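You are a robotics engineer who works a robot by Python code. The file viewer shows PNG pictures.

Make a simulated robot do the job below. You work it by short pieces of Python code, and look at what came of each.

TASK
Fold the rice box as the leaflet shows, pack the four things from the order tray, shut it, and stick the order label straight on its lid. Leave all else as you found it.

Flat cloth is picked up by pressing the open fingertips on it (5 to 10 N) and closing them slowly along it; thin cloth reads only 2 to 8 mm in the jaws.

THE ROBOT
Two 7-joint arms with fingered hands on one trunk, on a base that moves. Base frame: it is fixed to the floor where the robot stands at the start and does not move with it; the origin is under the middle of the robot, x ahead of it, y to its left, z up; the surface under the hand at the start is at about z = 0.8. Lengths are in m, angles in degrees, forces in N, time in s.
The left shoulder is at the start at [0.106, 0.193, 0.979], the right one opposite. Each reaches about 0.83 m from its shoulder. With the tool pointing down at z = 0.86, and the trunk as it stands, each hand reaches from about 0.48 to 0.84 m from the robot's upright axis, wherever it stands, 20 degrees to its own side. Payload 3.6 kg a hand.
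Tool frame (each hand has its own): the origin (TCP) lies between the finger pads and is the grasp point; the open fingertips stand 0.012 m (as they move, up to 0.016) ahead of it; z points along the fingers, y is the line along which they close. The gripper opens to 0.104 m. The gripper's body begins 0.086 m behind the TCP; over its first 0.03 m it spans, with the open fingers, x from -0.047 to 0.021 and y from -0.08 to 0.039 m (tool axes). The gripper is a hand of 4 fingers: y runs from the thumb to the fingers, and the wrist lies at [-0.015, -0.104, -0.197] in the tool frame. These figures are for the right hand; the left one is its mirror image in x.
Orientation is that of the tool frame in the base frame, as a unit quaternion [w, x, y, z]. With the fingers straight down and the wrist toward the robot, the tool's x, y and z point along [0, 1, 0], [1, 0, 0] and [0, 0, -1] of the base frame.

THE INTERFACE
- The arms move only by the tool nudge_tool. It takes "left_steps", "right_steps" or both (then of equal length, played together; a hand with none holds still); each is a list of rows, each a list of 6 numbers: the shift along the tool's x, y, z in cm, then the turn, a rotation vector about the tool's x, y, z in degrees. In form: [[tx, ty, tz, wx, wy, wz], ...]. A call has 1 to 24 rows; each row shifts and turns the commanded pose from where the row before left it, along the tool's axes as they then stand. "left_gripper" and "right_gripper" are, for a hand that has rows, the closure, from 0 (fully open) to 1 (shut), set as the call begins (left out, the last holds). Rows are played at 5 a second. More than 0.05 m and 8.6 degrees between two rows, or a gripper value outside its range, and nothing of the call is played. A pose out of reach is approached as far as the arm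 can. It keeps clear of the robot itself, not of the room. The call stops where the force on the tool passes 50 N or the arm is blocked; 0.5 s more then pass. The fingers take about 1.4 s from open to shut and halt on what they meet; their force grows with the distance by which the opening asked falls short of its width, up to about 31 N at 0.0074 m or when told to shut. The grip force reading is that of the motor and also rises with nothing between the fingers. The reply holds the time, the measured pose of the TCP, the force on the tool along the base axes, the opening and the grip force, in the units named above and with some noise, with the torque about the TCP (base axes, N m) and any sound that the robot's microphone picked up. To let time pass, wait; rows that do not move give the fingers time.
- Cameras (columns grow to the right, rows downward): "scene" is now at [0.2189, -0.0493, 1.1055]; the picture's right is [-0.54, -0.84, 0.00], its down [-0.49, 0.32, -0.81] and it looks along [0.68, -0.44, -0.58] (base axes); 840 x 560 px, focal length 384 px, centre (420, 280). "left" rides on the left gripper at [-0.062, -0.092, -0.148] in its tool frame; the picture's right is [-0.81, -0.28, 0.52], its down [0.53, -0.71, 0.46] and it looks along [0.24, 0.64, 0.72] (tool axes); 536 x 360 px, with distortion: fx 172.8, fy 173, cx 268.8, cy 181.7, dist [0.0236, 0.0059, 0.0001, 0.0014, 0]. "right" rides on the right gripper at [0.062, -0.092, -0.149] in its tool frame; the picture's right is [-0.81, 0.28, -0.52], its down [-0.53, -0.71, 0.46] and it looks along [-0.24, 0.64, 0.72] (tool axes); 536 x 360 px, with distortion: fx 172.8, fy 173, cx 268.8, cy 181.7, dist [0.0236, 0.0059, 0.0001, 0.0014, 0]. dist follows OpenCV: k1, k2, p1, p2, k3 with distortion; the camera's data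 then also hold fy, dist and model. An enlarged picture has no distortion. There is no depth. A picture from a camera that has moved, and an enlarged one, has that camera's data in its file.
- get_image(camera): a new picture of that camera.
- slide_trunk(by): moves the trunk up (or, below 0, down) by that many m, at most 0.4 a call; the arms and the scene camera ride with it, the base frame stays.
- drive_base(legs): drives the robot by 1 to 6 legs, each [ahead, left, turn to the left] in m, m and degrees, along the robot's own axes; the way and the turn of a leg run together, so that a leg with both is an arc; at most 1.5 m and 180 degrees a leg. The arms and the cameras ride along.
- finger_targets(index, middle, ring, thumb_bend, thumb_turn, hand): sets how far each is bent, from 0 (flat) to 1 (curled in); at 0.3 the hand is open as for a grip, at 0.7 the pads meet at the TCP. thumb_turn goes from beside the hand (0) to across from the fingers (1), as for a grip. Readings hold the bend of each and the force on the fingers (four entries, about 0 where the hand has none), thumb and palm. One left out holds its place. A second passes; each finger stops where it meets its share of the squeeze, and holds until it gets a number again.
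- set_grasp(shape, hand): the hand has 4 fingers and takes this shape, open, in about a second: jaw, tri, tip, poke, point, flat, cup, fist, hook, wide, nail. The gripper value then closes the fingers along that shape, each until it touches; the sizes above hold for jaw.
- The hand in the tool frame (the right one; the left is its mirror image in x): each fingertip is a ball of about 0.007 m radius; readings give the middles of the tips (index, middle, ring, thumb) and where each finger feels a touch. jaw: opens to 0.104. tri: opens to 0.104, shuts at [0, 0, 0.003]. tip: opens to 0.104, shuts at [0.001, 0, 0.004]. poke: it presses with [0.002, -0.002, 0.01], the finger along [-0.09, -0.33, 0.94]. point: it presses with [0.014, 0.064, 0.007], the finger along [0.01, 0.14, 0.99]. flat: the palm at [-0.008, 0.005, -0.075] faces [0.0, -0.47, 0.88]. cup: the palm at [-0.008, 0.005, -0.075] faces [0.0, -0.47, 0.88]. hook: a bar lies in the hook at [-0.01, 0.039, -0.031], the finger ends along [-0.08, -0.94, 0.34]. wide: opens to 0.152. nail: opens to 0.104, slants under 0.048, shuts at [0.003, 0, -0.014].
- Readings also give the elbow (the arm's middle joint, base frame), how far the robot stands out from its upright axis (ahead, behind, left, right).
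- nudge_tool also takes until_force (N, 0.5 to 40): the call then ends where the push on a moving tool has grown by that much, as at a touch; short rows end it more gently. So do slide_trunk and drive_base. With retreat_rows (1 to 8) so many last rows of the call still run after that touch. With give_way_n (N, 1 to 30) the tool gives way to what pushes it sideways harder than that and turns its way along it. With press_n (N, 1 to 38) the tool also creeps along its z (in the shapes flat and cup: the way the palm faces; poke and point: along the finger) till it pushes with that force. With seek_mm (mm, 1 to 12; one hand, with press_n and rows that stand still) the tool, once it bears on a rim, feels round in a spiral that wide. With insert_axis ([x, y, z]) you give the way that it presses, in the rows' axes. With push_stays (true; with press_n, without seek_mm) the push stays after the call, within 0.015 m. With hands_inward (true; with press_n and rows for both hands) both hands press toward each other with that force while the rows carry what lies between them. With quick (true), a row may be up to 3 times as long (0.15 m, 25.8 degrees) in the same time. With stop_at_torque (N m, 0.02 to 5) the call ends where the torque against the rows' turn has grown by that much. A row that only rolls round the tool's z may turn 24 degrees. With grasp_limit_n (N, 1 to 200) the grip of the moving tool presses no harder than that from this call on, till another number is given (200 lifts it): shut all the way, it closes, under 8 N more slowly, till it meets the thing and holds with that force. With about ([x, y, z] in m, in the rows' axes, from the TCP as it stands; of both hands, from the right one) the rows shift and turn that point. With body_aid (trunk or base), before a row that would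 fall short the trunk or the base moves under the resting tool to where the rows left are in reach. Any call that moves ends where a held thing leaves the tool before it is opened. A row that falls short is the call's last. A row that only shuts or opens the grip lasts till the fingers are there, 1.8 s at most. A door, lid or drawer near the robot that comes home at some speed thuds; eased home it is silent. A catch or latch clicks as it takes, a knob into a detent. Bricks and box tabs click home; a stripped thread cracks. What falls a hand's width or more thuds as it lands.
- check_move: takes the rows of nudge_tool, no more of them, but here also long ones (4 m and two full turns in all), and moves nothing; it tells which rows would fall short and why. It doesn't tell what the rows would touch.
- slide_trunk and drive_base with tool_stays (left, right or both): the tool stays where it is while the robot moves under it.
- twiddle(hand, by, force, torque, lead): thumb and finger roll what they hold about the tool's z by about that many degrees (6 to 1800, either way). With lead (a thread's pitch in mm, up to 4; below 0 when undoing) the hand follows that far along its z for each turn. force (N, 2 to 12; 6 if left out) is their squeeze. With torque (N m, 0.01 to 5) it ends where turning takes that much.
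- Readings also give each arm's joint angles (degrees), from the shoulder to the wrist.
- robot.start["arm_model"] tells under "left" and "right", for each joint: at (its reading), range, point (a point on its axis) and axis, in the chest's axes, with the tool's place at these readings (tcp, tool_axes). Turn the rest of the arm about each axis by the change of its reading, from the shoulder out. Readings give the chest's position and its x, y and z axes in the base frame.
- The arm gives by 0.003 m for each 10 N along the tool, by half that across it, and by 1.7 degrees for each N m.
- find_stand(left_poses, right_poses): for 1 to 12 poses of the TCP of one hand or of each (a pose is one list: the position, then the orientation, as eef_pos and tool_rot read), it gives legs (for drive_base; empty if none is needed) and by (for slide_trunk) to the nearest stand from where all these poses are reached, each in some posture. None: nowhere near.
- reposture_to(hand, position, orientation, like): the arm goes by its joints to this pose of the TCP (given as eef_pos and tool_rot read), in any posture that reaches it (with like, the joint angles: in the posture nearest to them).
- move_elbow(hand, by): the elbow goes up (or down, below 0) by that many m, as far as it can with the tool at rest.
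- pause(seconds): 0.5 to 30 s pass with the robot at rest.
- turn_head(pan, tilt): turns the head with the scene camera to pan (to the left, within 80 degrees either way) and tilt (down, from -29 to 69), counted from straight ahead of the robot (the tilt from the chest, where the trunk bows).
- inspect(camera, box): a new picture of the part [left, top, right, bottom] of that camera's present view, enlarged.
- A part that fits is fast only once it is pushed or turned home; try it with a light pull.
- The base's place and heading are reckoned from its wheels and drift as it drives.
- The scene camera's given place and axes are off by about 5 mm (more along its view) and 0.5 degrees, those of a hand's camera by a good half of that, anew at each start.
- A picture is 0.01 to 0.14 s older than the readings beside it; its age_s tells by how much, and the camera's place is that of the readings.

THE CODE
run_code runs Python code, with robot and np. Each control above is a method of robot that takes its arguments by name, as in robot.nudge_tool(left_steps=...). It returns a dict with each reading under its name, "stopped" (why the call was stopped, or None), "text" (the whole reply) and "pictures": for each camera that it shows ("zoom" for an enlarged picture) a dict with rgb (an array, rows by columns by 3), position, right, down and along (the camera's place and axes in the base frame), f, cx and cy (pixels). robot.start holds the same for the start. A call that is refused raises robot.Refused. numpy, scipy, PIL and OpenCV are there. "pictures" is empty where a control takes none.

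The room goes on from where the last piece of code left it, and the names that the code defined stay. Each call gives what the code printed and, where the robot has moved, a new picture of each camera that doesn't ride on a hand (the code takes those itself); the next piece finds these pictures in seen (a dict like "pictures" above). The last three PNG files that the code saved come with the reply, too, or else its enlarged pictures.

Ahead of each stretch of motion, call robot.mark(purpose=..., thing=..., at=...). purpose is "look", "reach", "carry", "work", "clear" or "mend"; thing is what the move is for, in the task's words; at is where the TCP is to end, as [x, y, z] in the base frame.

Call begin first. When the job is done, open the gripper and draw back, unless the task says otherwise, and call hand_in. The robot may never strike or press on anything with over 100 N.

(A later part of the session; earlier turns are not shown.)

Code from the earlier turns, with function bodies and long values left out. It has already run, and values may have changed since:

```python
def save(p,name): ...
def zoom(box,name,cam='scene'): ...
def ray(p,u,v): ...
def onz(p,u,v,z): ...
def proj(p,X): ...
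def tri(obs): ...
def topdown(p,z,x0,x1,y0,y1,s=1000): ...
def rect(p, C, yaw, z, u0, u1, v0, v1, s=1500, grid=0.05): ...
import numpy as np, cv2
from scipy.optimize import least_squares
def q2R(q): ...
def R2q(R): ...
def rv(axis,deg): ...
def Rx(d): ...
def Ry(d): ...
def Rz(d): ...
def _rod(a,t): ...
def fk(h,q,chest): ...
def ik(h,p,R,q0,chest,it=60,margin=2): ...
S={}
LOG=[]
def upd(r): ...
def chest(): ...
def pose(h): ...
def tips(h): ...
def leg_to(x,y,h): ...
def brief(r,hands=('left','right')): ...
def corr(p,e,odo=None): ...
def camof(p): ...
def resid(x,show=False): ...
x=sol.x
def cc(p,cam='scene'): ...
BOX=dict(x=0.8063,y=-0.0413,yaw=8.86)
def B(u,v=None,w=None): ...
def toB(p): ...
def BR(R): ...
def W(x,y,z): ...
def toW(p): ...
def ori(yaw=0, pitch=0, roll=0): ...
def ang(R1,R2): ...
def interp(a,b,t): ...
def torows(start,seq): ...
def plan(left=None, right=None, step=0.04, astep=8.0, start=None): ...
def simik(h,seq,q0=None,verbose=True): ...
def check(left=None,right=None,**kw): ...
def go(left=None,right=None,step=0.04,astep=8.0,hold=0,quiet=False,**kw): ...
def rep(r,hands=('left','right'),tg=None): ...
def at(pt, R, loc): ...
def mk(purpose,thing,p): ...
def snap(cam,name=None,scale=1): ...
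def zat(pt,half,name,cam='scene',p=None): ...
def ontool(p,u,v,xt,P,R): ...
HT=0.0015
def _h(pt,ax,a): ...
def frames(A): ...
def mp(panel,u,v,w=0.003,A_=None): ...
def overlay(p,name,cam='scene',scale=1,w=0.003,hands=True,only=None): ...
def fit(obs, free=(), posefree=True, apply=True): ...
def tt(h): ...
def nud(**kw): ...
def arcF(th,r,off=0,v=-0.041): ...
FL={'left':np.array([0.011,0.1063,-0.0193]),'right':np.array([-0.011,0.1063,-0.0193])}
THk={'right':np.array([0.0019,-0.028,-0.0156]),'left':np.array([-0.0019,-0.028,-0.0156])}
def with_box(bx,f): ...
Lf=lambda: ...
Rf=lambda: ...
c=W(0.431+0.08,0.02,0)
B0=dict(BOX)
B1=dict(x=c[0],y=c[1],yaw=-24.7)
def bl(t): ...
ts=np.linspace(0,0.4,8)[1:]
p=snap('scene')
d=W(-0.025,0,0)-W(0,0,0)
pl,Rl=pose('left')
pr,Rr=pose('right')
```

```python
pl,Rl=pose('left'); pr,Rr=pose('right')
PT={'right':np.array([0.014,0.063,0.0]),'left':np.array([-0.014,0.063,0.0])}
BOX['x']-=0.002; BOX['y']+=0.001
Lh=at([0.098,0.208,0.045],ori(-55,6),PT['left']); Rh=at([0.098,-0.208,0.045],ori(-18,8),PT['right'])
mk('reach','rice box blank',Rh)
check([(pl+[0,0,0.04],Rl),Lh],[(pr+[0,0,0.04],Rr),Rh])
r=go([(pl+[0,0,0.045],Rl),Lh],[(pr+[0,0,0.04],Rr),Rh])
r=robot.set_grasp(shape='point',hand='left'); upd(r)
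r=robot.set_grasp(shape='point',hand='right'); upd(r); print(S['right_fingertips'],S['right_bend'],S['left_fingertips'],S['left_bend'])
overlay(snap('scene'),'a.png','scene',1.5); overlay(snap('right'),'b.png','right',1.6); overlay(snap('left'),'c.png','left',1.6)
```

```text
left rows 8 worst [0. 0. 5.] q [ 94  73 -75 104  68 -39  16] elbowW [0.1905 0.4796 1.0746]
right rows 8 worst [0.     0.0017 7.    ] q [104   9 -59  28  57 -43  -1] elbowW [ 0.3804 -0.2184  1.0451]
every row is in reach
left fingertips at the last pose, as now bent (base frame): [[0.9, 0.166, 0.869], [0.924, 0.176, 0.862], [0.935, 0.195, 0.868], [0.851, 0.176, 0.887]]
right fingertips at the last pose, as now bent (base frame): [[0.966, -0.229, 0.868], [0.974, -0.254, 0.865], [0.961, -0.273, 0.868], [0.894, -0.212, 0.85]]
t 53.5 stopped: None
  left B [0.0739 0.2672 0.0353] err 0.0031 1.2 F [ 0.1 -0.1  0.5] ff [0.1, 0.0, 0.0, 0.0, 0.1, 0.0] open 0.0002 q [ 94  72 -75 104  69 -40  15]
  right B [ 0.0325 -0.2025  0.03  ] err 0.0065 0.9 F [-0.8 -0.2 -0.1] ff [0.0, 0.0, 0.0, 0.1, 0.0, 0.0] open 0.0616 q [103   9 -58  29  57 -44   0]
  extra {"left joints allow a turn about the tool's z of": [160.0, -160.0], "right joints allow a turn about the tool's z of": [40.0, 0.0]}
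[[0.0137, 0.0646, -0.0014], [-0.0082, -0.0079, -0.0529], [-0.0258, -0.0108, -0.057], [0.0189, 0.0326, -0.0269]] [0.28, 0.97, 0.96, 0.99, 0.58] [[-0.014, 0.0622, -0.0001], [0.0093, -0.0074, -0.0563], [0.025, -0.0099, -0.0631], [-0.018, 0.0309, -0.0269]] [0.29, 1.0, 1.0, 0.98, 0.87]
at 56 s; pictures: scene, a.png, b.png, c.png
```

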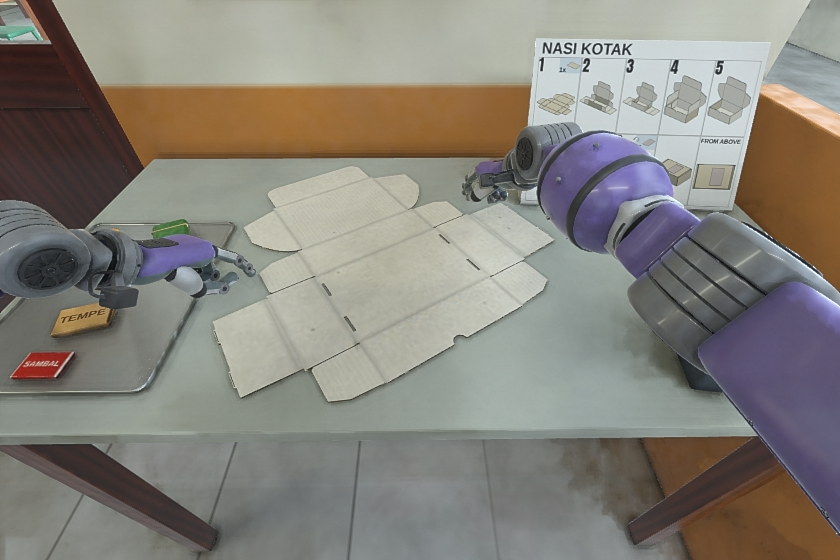

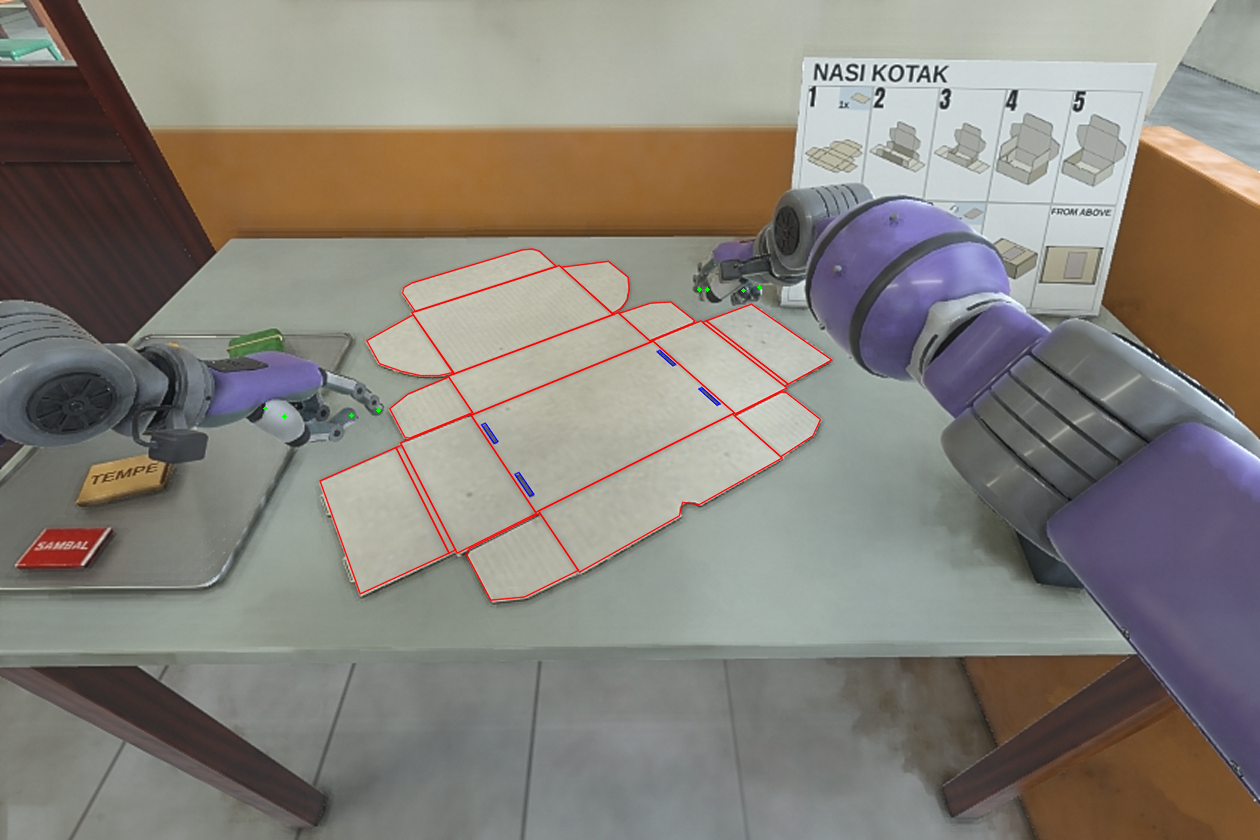

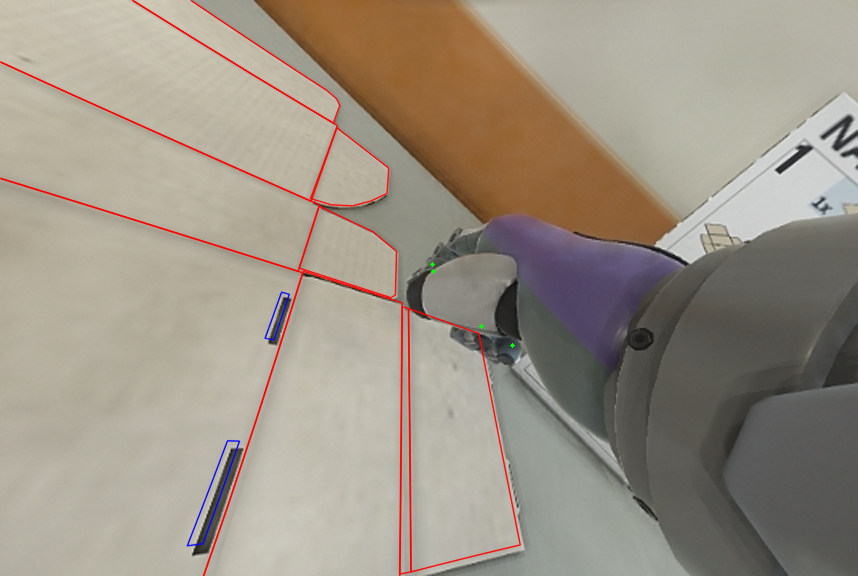

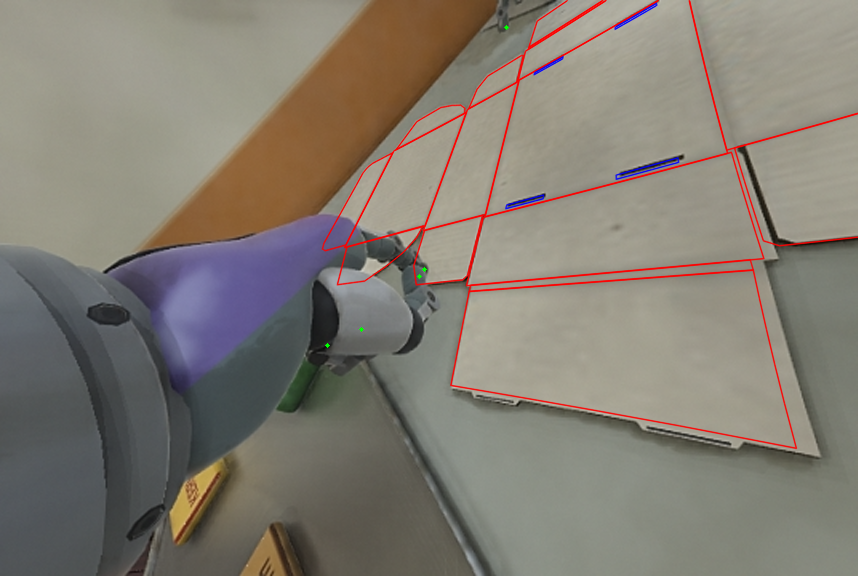

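```python
ps=snap('scene');pl_=snap('left');pr_=snap('right')
def sc(u,v,s): return ((u+.5)/s-.5,(v+.5)/s-.5)
NEW=[(pr_,2,(-.042,-.1169),sc(217,501,1.6)),(pr_,2,(.042,-.1169),sc(280,322,1.6)),(pr_,2,(-.0732,-.2843),sc(525,550,1.6)),(pr_,2,(.139,-.195),sc(397,252,1.6)),(pr_,2,(.281,-.1813),sc(389,168,1.6)),
(pl_,1,(-.0732,.2843),sc(820,457,1.6)),(pl_,1,(.0732,.2843),sc(450,388,1.6)),(pl_,1,(-.042,.1169),sc(651,165,1.6)),(pl_,1,(.042,.1169),sc(526,200,1.6)),(pl_,1,(-.042,-.1169),sc(637,14,1.6)),(pl_,1,(.042,-.1169),sc(549,64,1.6)),(pl_,1,(-.0805,.2015),sc(778,259,1.6)),
(ps,0,(-.0732,.2843),sc(361,594,1.5)),(ps,0,(.0732,.2843),sc(319,481,1.5)),(ps,0,(-.0732,-.2843),sc(831,360,1.5)),(ps,0,(.0732,-.2843),sc(752,304,1.5)),(ps,0,(-.139,.195),sc(493,601,1.5))]
def resid2(y):
    out=list(resid(y[:-3])); E=y[:18].reshape(3,6)
    for p,c,m,uv in NEW:
        X=np.array([y[-3],y[-2],y[24]])+Rz(y[-1])@np.array([m[0],m[1],0]); out+=list((proj(corr(p,E[c]),X)-uv)/1.0)
    out.append((y[24]-0.8028)/0.0007)
    return np.array(out)
s2=least_squares(resid2,np.r_[x,BOX['x'],BOX['y'],BOX['yaw']],loss='soft_l1',x_scale='jac'); y=s2.x
print(np.round(resid2(y)[-1-2*len(NEW):-1],1)); print(np.degrees(y[:18].reshape(3,6)[:,:3]),y[:18].reshape(3,6)[:,3:],y[21:25],y[-3:],y[25:-3],BOX,sep='\n')
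ECAM={'scene':y[:6],'left':y[6:12],'right':y[12:18]}; BOX.update(x=y[-3],y=y[-2],yaw=y[-1]); ZT=0.8
Lh=at([0.096,0.206,0.010],ori(-55,6),PT['left']); Rh=at([0.096,-0.206,0.010],ori(-18,8),PT['right'])
r=go([Lh],[Rh],step=0.015,hold=1)
r=nud(left_steps=[[0]*6]*4,right_steps=[[0]*6]*4,press_n=3); tt('left'); tt('right')
zat(tips('left')[0],50,'a.png'); zat(tips('right')[0],40,'b.png')
```

```text
[ 0.3 -1.  -0.9 -1.3 -0.2  0.8  0.2  0.7 -0.3  0.3 -0.3 -0.2  1.7  0.1  0.1  0.9  0.2  0.4  0.5 -0.4  0.2 -0.1  0.  -1.  -0.2  1.1  0.5  0.8  0.9
 -0.4 -0.4 -0.2 -0.8  0.4]
[[ 0.3663 -0.3854 -0.3573]
 [ 0.0321 -0.2172 -0.0058]
 [-0.1378  0.0807  0.2568]]
[[-0.0009 -0.0014 -0.011 ]
 [ 0.0037  0.0014  0.007 ]
 [ 0.001   0.0006 -0.0003]]
[ 0.8056 -0.0409  8.921   0.8027]
[ 0.8095 -0.0311  8.7185]
[0.073  0.2837 0.0419 0.1166 0.1389 0.1946 0.1566 0.1199 0.2804 0.181  0.2252 0.1811 0.3109 0.113 ]
{'x': np.float64(0.8115299112962349), 'y': np.float64(-0.030942848944290724), 'yaw': np.float64(8.453031026423252)}
t 57.1 stopped: None
  left B [0.0713 0.2657 0.0029] err 0.0007 0.3 F [ 0.3 -0.   0.1] ff [0.0, 0.0, 0.0, 0.1, 0.1, 0.0] open 0.0958 q [ 90  71 -76 103  62 -35  21]
  right B [ 0.0338 -0.2001  0.0014] err 0.0015 0.4 F [-0.4  0.5 -0.1] ff [0.0, 0.0, 0.0, 0.0, 0.0, 0.0] open 0.0959 q [102   7 -60  25  59 -38  -3]
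  extra {"left joints allow a turn about the tool's z of": [0.0, -160.0], "right joints allow a turn about the tool's z of": [0.0, 0.0]}
t 58.2 stopped: None
  left B [ 0.0716  0.2642 -0.0021]  F [-0.8  1.6  1.6] ff [1.3, 0.0, 0.0, 0.0, 0.1, 0.0] open 0.0958 q [ 89  71 -76 103  62 -35  20]
  right B [ 0.0339 -0.2    -0.0021]  F [-0.3 -0.3 -0.5] ff [0.3, 0.0, 0.0, 0.0, 0.1, 0.0] open 0.0959 q [102   6 -59  22  60 -37  -6]
  extra {'left_mean force': [-0.19, -0.18, 0.2], 'left_touch': [[-0.0135, 0.0617, 0.0053], None, None, None], 'right_mean force': [0.07, -0.22, 0.06], 'right_touch': [[0.0134, 0.0619, 0.0066], None, None, None], "left joints allow a turn about the tool's z of": [0.0, -160.0], "right joints allow a turn about the tool's z of": [0.0, 0.0]}
   tips left [[0.0956, 0.2055, 0.0045], [0.0713, 0.2802, 0.0532], [0.0823, 0.2918, 0.0597], [0.0727, 0.2309, 0.0278]] touch [[-0.0135, 0.0617, 0.0053], None, None, None]
   tips right [[0.098, -0.2058, 0.0074], [0.0169, -0.2045, 0.0532], [0.0087, -0.2178, 0.0592], [0.0656, -0.1905, 0.0287]] touch [[0.0134, 0.0619, 0.0066], None, None, None]
at 58 s; pictures: scene, a.png, b.png
```

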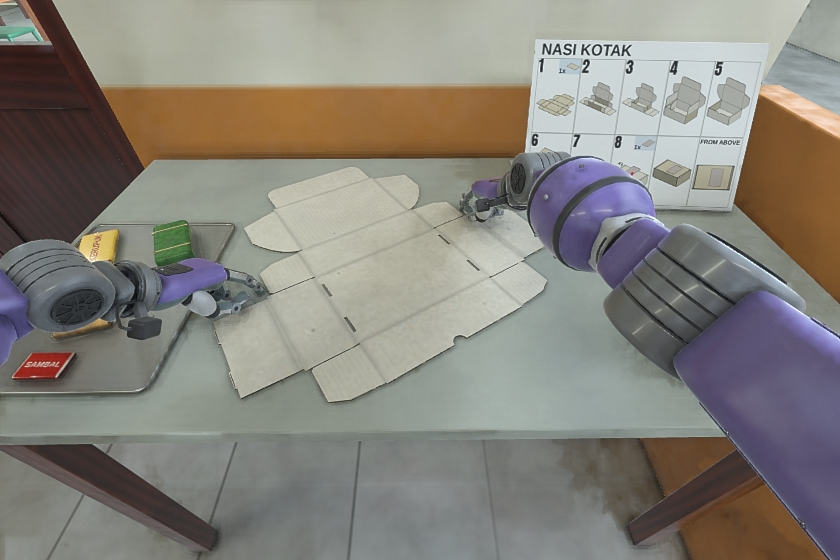

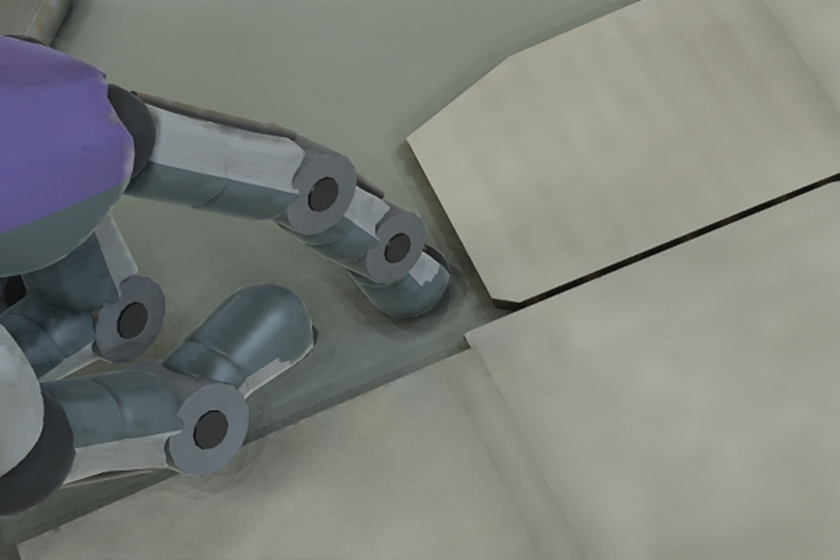

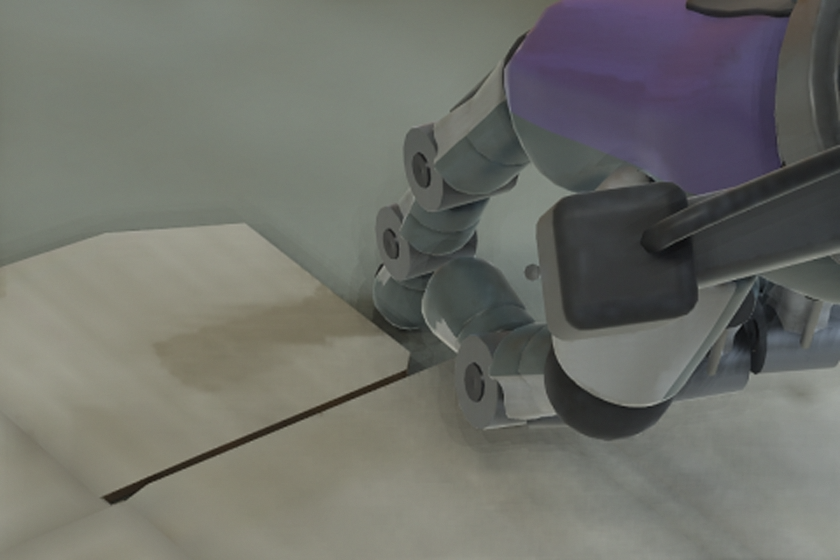

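```python
keep=dict(BOX)
for d in (0.10,0.13):
    c=W(0.431+d,0.02,0); BOX.update(x=c[0],y=c[1],yaw=-24.7)
    for yw in (0,15,30):
        p,R=at([-0.168,-0.04,-0.012],ori(yw,27),THk['right']); q,e,a,pts=ik('right',p,R,[75,35,-75,125,10,-85,60],chest()); print(d,yw,np.round(q).astype(int),round(e,3),'elbow',toW(pts[3]),'wrist',toW(pts[5]))
BOX.update(keep)
c=W(0.431+0.10,0.02,0); B0=dict(BOX); B1=dict(x=c[0],y=c[1],yaw=-24.7)
Rl=pose('left')[1]; Rr=pose('right')[1]; zl_=(pose('left')[0]+Rl@PT['left'])[2]; zr_=(pose('right')[0]+Rr@PT['right'])[2]
def fin(t,h):
    s=1 if h=='left' else -1; R=Rl if h=='left' else Rr
    X=with_box(bl(t),lambda:B(0.086,s*0.2025,0)); X[2]=zl_ if h=='left' else zr_
    return (X-R@PT[h],R)
ts=np.linspace(0,0.4,9)
mk('carry','rice box blank',fin(1,'right'))
r=go([fin(t,'left') for t in ts],[fin(t,'right') for t in ts],step=0.012,press_n=3)
BOX.update(bl(0.4)); tt('left');tt('right'); overlay(snap('scene'),'a.png','scene',1.5)
```

```text
0.1 0 [ 60  30 -86 134 -34 -99  80] 0.0 elbow [ 0.2181 -0.3268  0.8742] wrist [ 0.213  -0.0402  0.9151]
0.1 15 [ 60  39 -84 137 -29 -80  75] 0.0 elbow [ 0.2087 -0.3669  0.8948] wrist [ 0.2229 -0.0785  0.9151]
0.1 30 [ 61  46 -82 137 -21 -61  69] 0.0 elbow [ 0.2019 -0.3996  0.9195] wrist [ 0.2423 -0.1129  0.9151]
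0.13 0 [ 62  30 -83 130 -29 -95  80] 0.0 elbow [ 0.2289 -0.3273  0.8809] wrist [ 0.243  -0.0401  0.9151]
0.13 15 [ 63  38 -81 133 -24 -77  75] 0.0 elbow [ 0.2197 -0.3657  0.9004] wrist [ 0.2529 -0.0784  0.9151]
0.13 30 [ 64  45 -79 133 -16 -57  68] 0.0 elbow [ 0.2134 -0.3963  0.9234] wrist [ 0.2723 -0.1129  0.9151]
t 60.5 stopped: None
  left B [ 0.0673  0.2576 -0.0021] err 0.0011 0.2 F [-1.3  0.4  2.1] ff [2.3, 0.0, 0.1, 0.1, 0.0, 0.1] open 0.0958 q [ 89  70 -76 104  59 -35  23]
  right B [-0.0613 -0.1916 -0.0083] err 0.0083 1.4 F [ 2.8 -0.7  8.2] ff [8.5, 0.0, 0.0, 0.1, 0.1, 0.0] open 0.0 q [ 87  33 -60  73  45 -46  22]
  extra {'left_touch': [[-0.0128, 0.0614, 0.0058], None, None, None], 'right_touch': [[0.0144, 0.0648, 0.0022], None, None, None], "left joints allow a turn about the tool's z of": [10.0, -160.0], "right joints allow a turn about the tool's z of": [100.0, -50.0]}
   tips left [[0.0859, 0.2049, 0.0043], [0.0456, 0.2706, 0.0531], [0.0536, 0.2844, 0.0597], [0.0583, 0.2229, 0.0279]] touch [[-0.0128, 0.0614, 0.0058], None, None, None]
   tips right [[0.0934, -0.2027, 0.0049], [0.0115, -0.2202, 0.0466], [0.0065, -0.2351, 0.0524], [0.0562, -0.1953, 0.0232]] touch [[0.0144, 0.0648, 0.0022], None, None, None]
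at 60 s; pictures: scene, a.png
```

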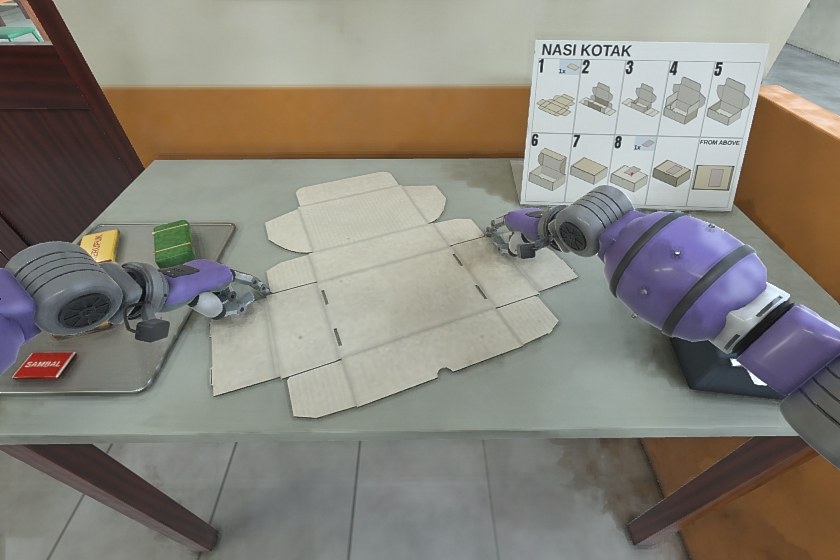

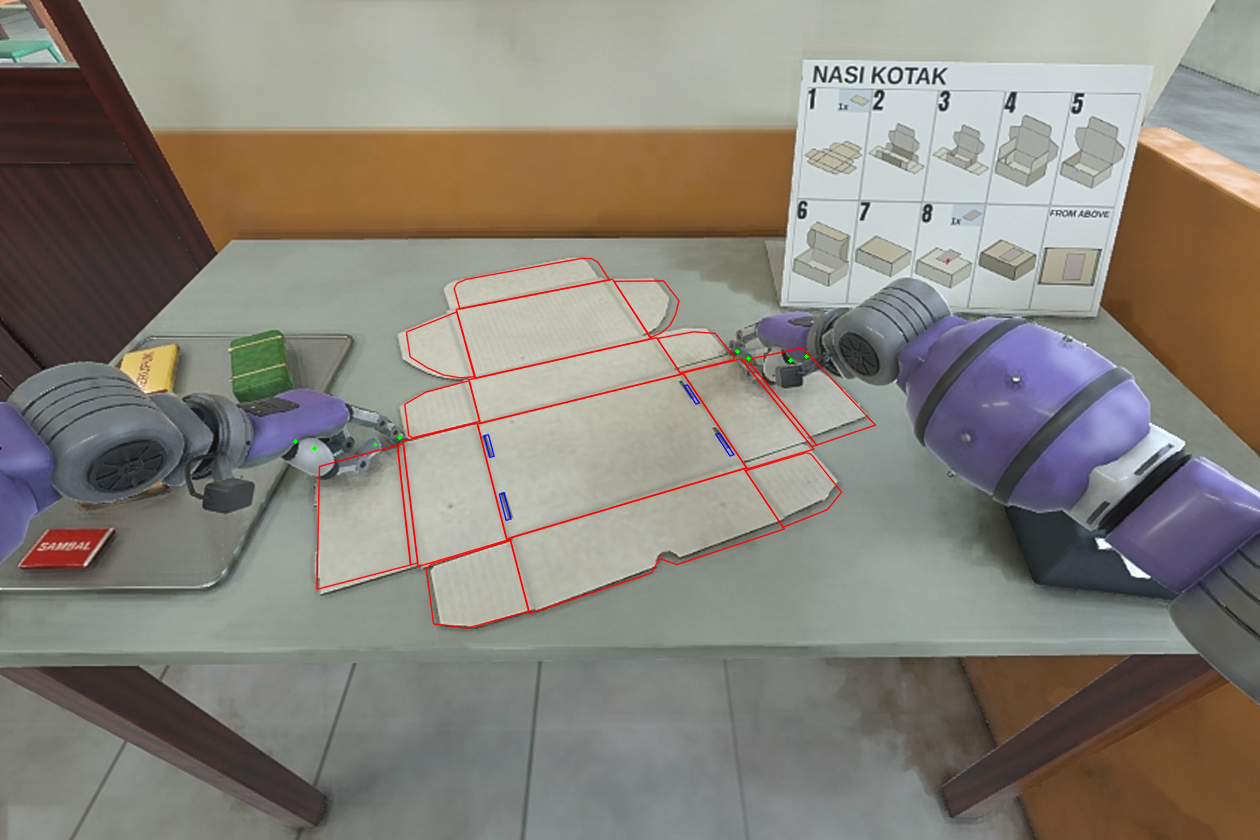

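```python
zl_-=0.001; zr_-=0.002
ts=np.linspace(0.4,1,13)[1:]
r=go([fin(t,'left') for t in ts],[fin(t,'right') for t in ts],step=0.014,hold=1)
BOX.update(bl(1)); tt('left');tt('right'); overlay(snap('scene'),'a.png','scene',1.5)
```

```text
t 63.8 stopped: None
  left B [ 0.0464  0.23   -0.0018] err 0.0015 0.5 F [ 0.  -0.4  1. ] ff [2.1, 0.0, 0.0, 0.0, 0.0, 0.0] open 0.0958 q [ 89  67 -75 104  55 -38  27]
  right B [-0.1191 -0.211  -0.0037] err 0.0020 0.7 F [ 1.5 -2.1  5.5] ff [5.8, 0.0, 0.0, 0.0, 0.1, 0.0] open 0.0 q [ 74  58 -57 109  39 -51  38]
  extra {'left_touch': [[-0.0159, 0.0644, 0.0036], None, None, None], 'right_touch': [[0.0148, 0.062, 0.0035], None, None, None], "left joints allow a turn about the tool's z of": [170.0, -160.0], "right joints allow a turn about the tool's z of": [140.0, -190.0]}
   tips left [[0.0856, 0.2013, 0.0056], [0.0231, 0.252, 0.0534], [0.0258, 0.2678, 0.0599], [0.0516, 0.2116, 0.0282]] touch [[-0.0159, 0.0644, 0.0036], None, None, None]
   tips right [[0.085, -0.2026, 0.0041], [0.0166, -0.2457, 0.0517], [0.017, -0.2613, 0.0576], [0.0495, -0.2074, 0.027]] touch [[0.0148, 0.062, 0.0035], None, None, None]
at 64 s; pictures: scene, a.png
```

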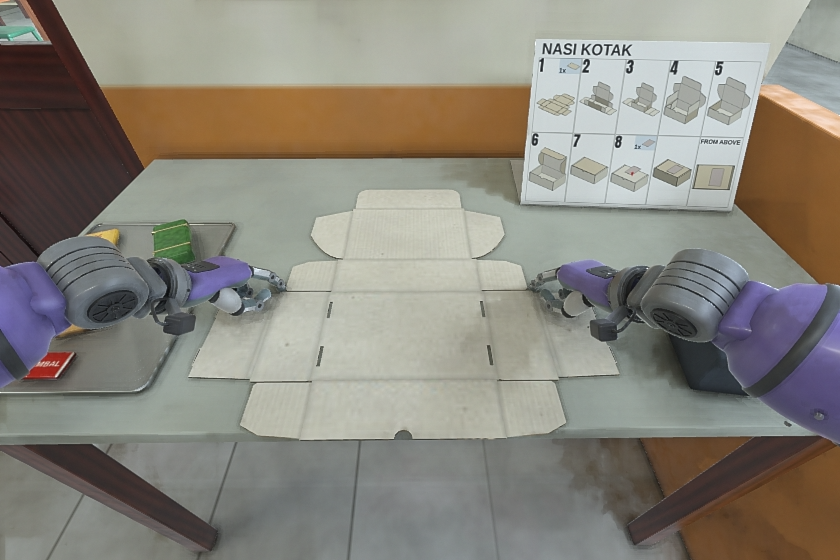

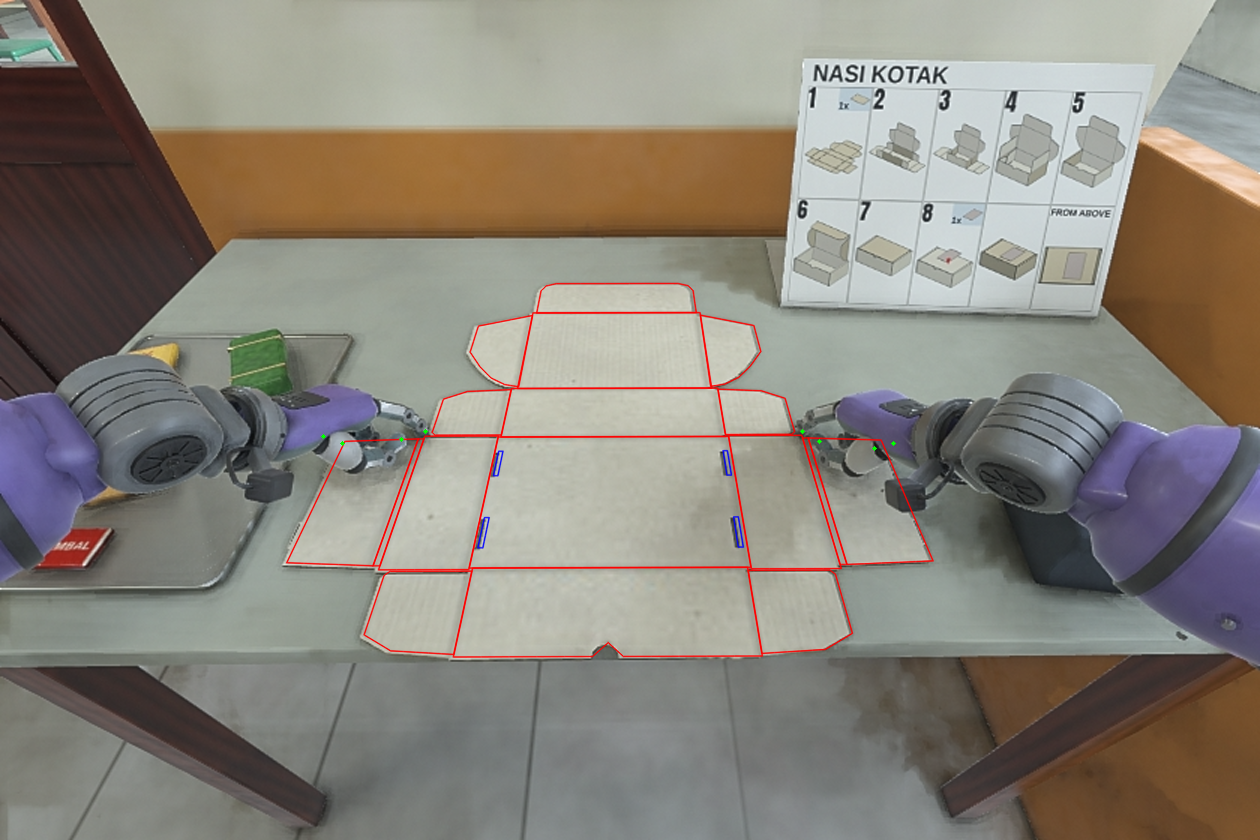

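```python
cW=toW(B(0,0,0)); yW=BOX['yaw']-S['robot x, y, heading'][2]
mk('carry','rice box blank',pose('right')[0]+W(-0.1,0,0)-W(0,0,0))
r=robot.drive_base(legs=[[-0.10,0,0]]); upd(r); LOG.append(r)
c=W(*cW); BOX.update(x=c[0],y=c[1],yaw=yW+S['robot x, y, heading'][2]); rep(r); print(S['robot x, y, heading'])
overlay(snap('scene'),'a.png','scene',1.5)
```

```text
t 65.6 stopped: None
  left B [ 0.0237  0.2432 -0.0014]  F [-0.7 -0.8  2.9] ff [2.7, 0.0, 0.0, 0.1, 0.0, 0.0] open 0.0001 q [ 89  67 -75 104  55 -38  27]
  right B [ 0.0215 -0.2271 -0.0027]  F [-3.9 -0.3  8.9] ff [8.3, 0.0, 0.1, 0.0, 0.0, 0.0] open 0.0959 q [ 74  58 -57 110  39 -50  38]
  extra {'left_touch': [[-0.0138, 0.0614, 0.0062], None, None, None], 'right_touch': [[0.0163, 0.0599, 0.0064], None, None, None]}
[0.1296, 0.2535, -25.6]
at 66 s; pictures: scene, a.png
```

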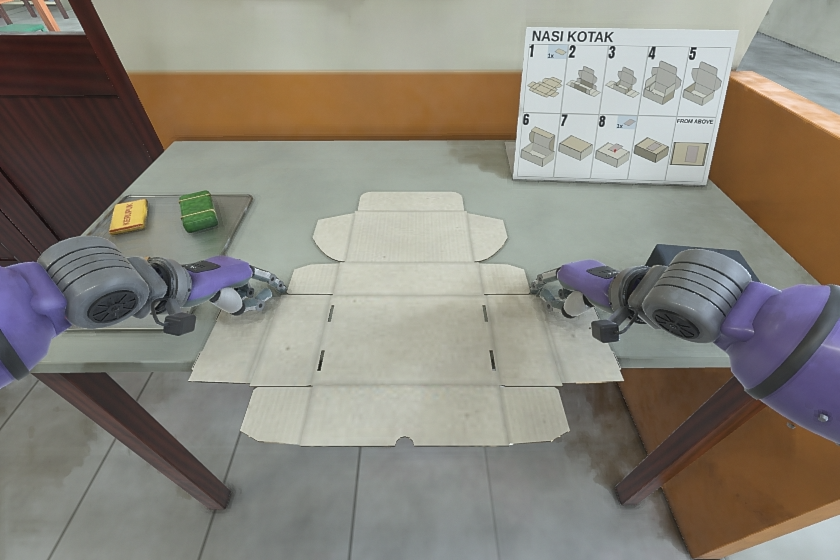

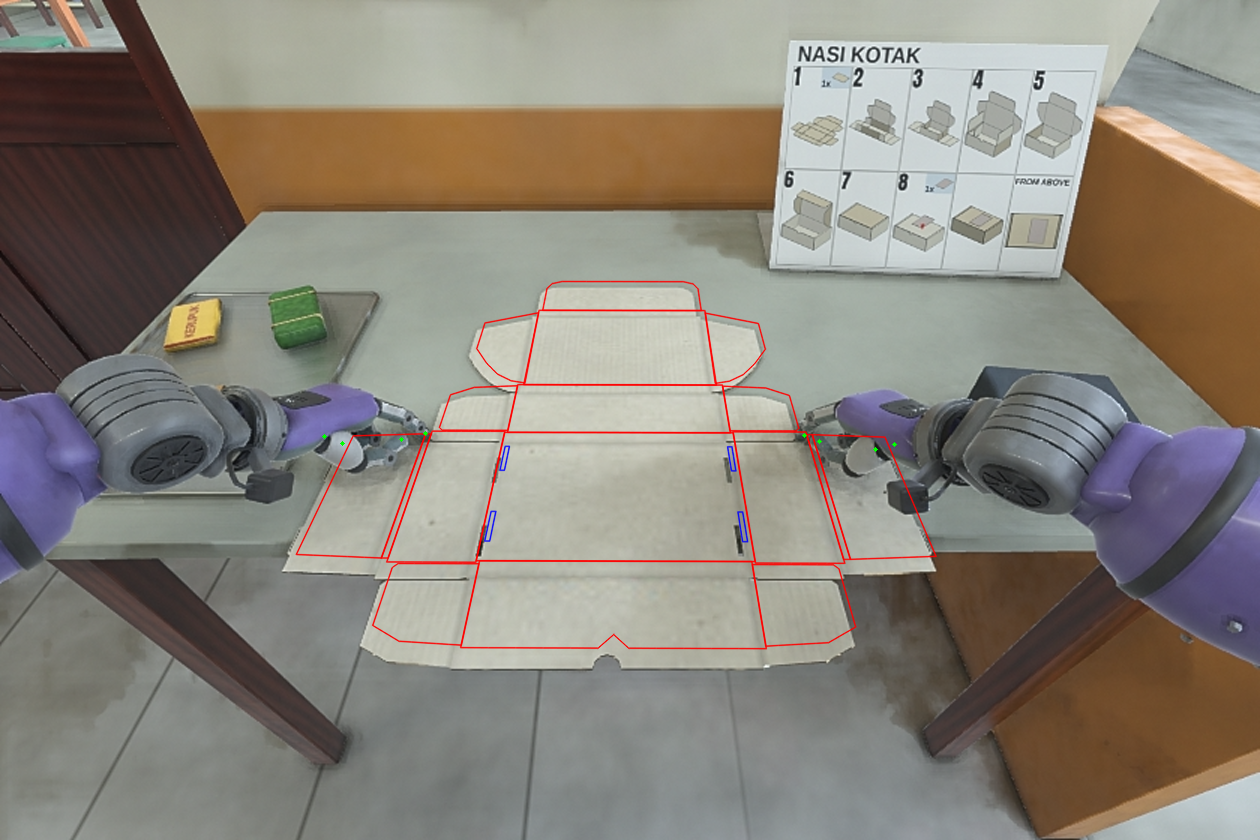

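```python
r=robot.get_image(camera='scene'); print([k for k in r], r['text'][:300]); p=r['pictures']['scene']; print(p['position'], r.get('robot x, y, heading'))
za=zoom([180,320,330,450],'a.png'); zb_=zoom([480,320,630,450],'b.png')
```

```text
['stopped', 'text', 'taken', 'pictures'] taken
[0.2963 0.1747 1.2395] None
at 66 s; pictures: a.png, b.png
```

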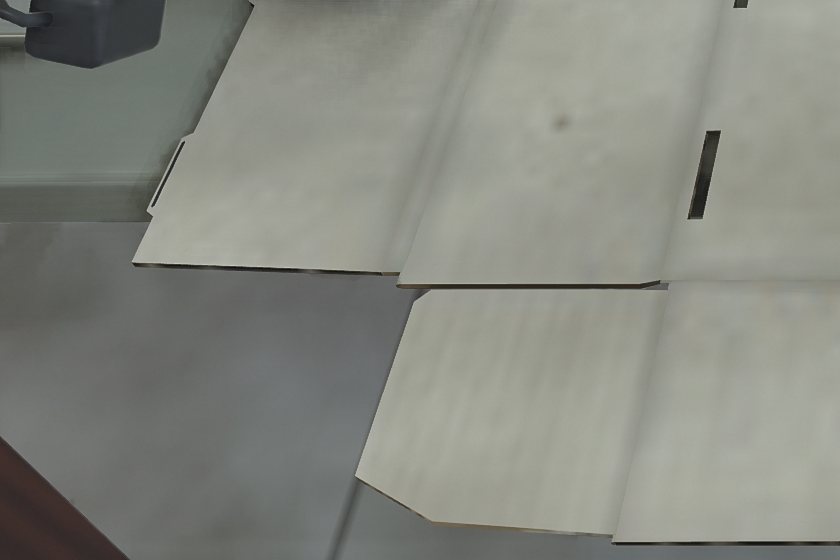

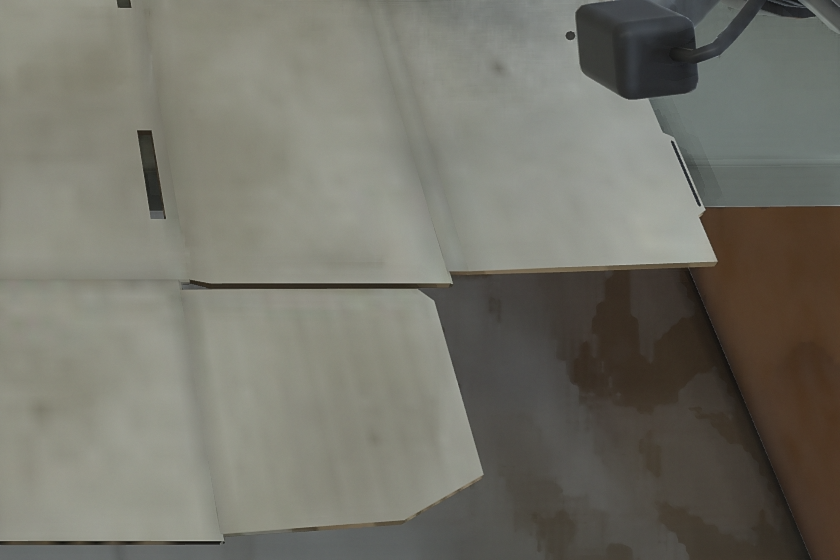

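```python
r=robot.pause(seconds=0.5); upd(r); print(S['robot x, y, heading'])
fit([(za,'scene',('iL',-.073,.2837),(132,262)),(za,'scene',('base',-.042,.1166),(704,175)),(za,'scene',('eFL',-.139,.1946),(356,475)),(zb_,'scene',('iR',-.073,-.2837),(717,261)),(zb_,'scene',('base',-.042,-.1166),(151,174)),(zb_,'scene',('eFR',-.139,-.1946),(483,474))])
print('edge',toB(onz(cc(za),60,183,0.796)),toB(onz(cc(zb_),780,165,0.796)),toW(B(0,0,0)),BOX['yaw']-S['robot x, y, heading'][2]); rep(r)
L1=at([0.085,0.2,0.045],ori(-40,4),PT['left']); L2=at([0.035,0.06,0.035],ori(-75,0),PT['left']); L3=at([0.035,0.06,0.014],ori(-75,0),PT['left'])
R1=at([0.075,-0.2,0.05],ori(15,8),PT['right']); R2=at([-0.19,-0.05,0.04],ori(15,20),THk['right'])
check([L1,L2,L3],[R1,R2,R2])
```

```text
[0.1295, 0.2535, -25.6]
fit [  0.6043   0.0536 -24.7561] {} res mm [0.4 0.3 0.4 0.2 0.2 0.3]
edge [-0.0404  0.3239 -0.004 ] [-0.0342 -0.3214 -0.004 ] [0.5146 0.0248 0.8   ] 0.8439061524864648
t 66.1 stopped: None
  left B [ 0.0413  0.2382 -0.0019]  F [ 0.4 -0.4  0.6] ff [0.9, 0.0, 0.0, 0.0, 0.0, 0.0] open 0.0962 q [ 89  67 -75 104  55 -38  27]
  right B [ 0.0372 -0.2309 -0.0035]  F [ 0.1 -0.3  0.8] ff [1.0, 0.0, 0.0, 0.1, 0.0, 0.0] open 0.0959 q [ 73  58 -57 110  39 -50  38]
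  extra {'left_mean force': [0.08, -0.5, 1.53], 'left_touch': [[-0.0135, 0.0609, 0.0043], None, None, None], 'right_mean force': [-1.38, 0.55, 3.38], 'right_touch': [[0.0129, 0.0609, 0.0063], None, None, None]}
left rows 11 worst [0. 0. 0.] q [ 99  48 -77  87 101 -57 -45] elbowW [0.2869 0.4071 1.0415]
right rows 11 worst [0.0306 2.116  9.    ] q [ 71  33 -88 142 -15 -97  75] elbowW [ 0.2524 -0.3384  0.911 ]
right hand would fall short: row 8, 9, 10 (row 8: joint 4 at its end (1 is at the shoulder); short by 0.016 m and 1.0 degrees; the last pose is in reach with the trunk moved by 0.05 m; with body_aid the robot looks for a place from which the rows are in reach)
left fingertips at the last pose, as now bent (base frame): [[0.663, 0.093, 0.816], [0.698, 0.157, 0.871], [0.713, 0.158, 0.877], [0.664, 0.125, 0.842]]
right fingertips at the last pose, as now bent (base frame): [[0.502, 0.082, 0.858], [0.416, 0.075, 0.888], [0.408, 0.06, 0.893], [0.465, 0.094, 0.872]]
at 66 s; pictures: scene
```

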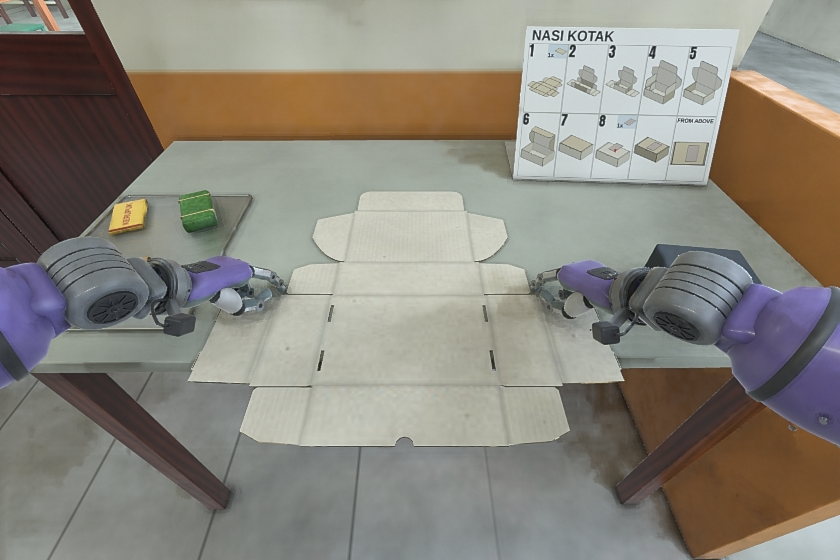

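```python
def onF(th,r,off,v):
    t=np.radians(th); return np.array([-0.079-r*np.cos(t)-off*np.sin(t),v,HT+r*np.sin(t)-off*np.cos(t)])
def foldF(v,yw,ths): return [at(onF(th,0.066,0.0085,v),ori(yw,np.interp(th,[0,30,90,120],[24,14,0,-4])),THk['right']) for th in ths]
for v,yw in((0.028,12),(0.028,20),(-0.03,0),(-0.03,12)):
    R2=at([-0.178,v,0.035],ori(yw,12),THk['right']); R3=at([-0.174,v,-0.012],ori(yw,24),THk['right']); R4=at([-0.146,v,-0.011],ori(yw,24),THk['right'])
    print(v,yw); check(right=[R1,R2,R3,R4]+foldF(v,yw,range(0,121,20)))
```

```text
0.028 12
right rows 20 worst [0. 0. 0.] q [  82   12  -60  108   25 -100   55] elbowW [ 0.3219 -0.2322  0.9354]
every row is in reach
right fingertips at the last pose, as now bent (base frame): [[0.657, 0.091, 0.842], [0.589, 0.084, 0.904], [0.583, 0.069, 0.91], [0.63, 0.102, 0.871]]
0.028 20
right rows 20 worst [ 0.  0. 14.] q [ 84  14 -62 108  30 -94  50] elbowW [ 0.3265 -0.244   0.9448]
every row is in reach
right fingertips at the last pose, as now bent (base frame): [[0.658, 0.104, 0.842], [0.591, 0.087, 0.904], [0.587, 0.071, 0.91], [0.629, 0.111, 0.871]]
-0.03 0
right rows 19 worst [0.     0.0067 8.    ] q [  75   17  -53  115   20 -107   58] elbowW [ 0.2987 -0.2604  0.9156]
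every row is in reach
right fingertips at the last pose, as now bent (base frame): [[0.629, 0.02, 0.842], [0.561, 0.027, 0.904], [0.552, 0.014, 0.91], [0.605, 0.037, 0.871]]
-0.03 12
right rows 19 worst [0.0039 0.3623 8.    ] q [ 82  23 -60 115  31 -96  55] elbowW [ 0.3132 -0.2918  0.9469]
every row is in reach
right fingertips at the last pose, as now bent (base frame): [[0.633, 0.039, 0.842], [0.565, 0.031, 0.904], [0.559, 0.016, 0.91], [0.606, 0.05, 0.871]]
at 66 s; pictures: scene
```

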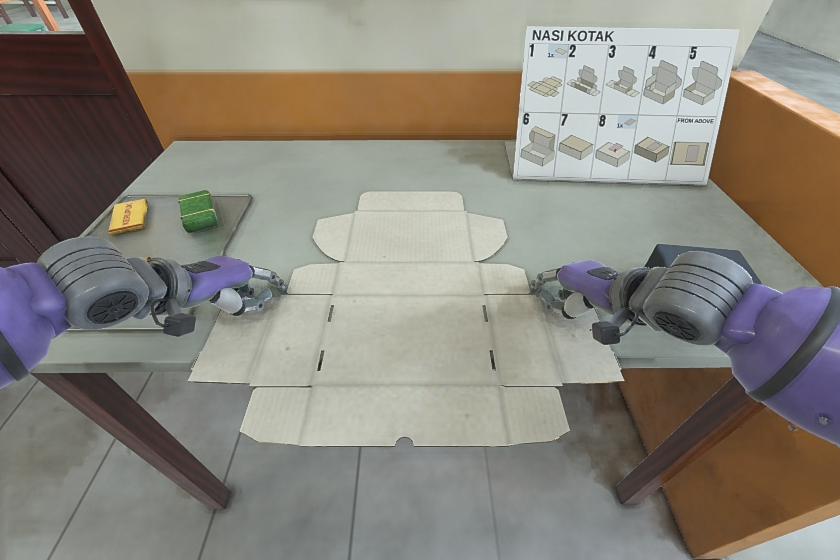

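```python
v,yw=-0.03,4
R2=at([-0.178,v,0.035],ori(yw,12),THk['right']); R3=at([-0.175,v,-0.012],ori(yw,24),THk['right'])
L2=at([0.035,0.07,0.035],ori(-75,0),PT['left']); L3=at([0.035,0.07,0.012],ori(-75,0),PT['left'])
R1=at([0.06,-0.19,0.05],ori(13,8),PT['right']); Rm=at([-0.12,-0.08,0.07],ori(6,10),THk['right'])
mk('reach','rice box front wall',R3)
r=go([L1,L2,L3],[R1,interp(R1,Rm,0.6),Rm])
r=robot.set_grasp(shape='nail',hand='right'); upd(r)
r=nud(left_steps=[[0]*6]*4,press_n=9,push_stays=True)
r=go(right=[R2],right_gripper=0.62,step=0.02,hold=2); tt('right'); print(S['right_fingertips'])
overlay(snap('scene'),'a.png','scene',1.5); snap('left','b.png',1.6)
```

```text
t 68.6 stopped: None
  left B [0.0319 0.1329 0.0118] err 0.0016 0.2 F [-0.4  0.1 -0.4] ff [0.0, 0.0, 0.0, 0.0, 0.0, 0.0] open 0.0 q [ 98  49 -75  87 101 -58 -46]
  right B [-0.0883 -0.0809  0.061 ] err 0.0030 0.4 F [1.1 0.8 0.3] ff [0.0, 0.1, 0.1, 0.1, 0.1, 0.0] open 0.0 q [  74   37  -63  141   14 -101   68]
  extra {"left joints allow a turn about the tool's z of": [130.0, -200.0], "right joints allow a turn about the tool's z of": [20.0, -260.0]}
t 70.5 stopped: None
  left B [0.0337 0.1336 0.0069]  F [-0.3  3.4  8.5] ff [7.5, 0.0, 0.0, 0.1, 0.0, 0.0] open 0.0 q [ 96  49 -74  86 101 -57 -48]
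  extra {'left_mean force': [0.8, 1.62, 4.08], 'left_still pressing with': 9, 'left_touch': [[-0.0146, 0.066, 0.005], None, None, None], 'right_mean force': [-0.16, 0.11, -0.03], "left joints allow a turn about the tool's z of": [130.0, -200.0]}
t 72.5 stopped: None
  right B [-0.1472 -0.027   0.026 ] err 0.0028 0.2 F [-0.4 -0.4 -0.6] ff [0.0, 0.0, 0.0, 0.1, 0.0, 0.0] open 0.0388 q [  68   25  -78  141   -7 -111   74]
  extra {'left_mean force': [0.67, 3.28, 8.31], 'left_still pressing with': 9, 'left_touch': [[-0.0159, 0.0658, 0.0052], None, None, None], 'right_mean force': [-0.21, -0.02, -0.31], "right joints allow a turn about the tool's z of": [50.0, -320.0]}
   tips right [[-0.1242, -0.0232, 0.0455], [-0.161, -0.0364, 0.0715], [-0.1639, -0.053, 0.0788], [-0.177, -0.0283, 0.0352]] touch None
[[0.0022, 0.0268, -0.0142], [-0.0085, -0.0046, -0.0475], [-0.0249, -0.007, -0.0555], [0.0007, -0.0272, -0.0152]]
at 72 s; pictures: scene, a.png, b.png
```

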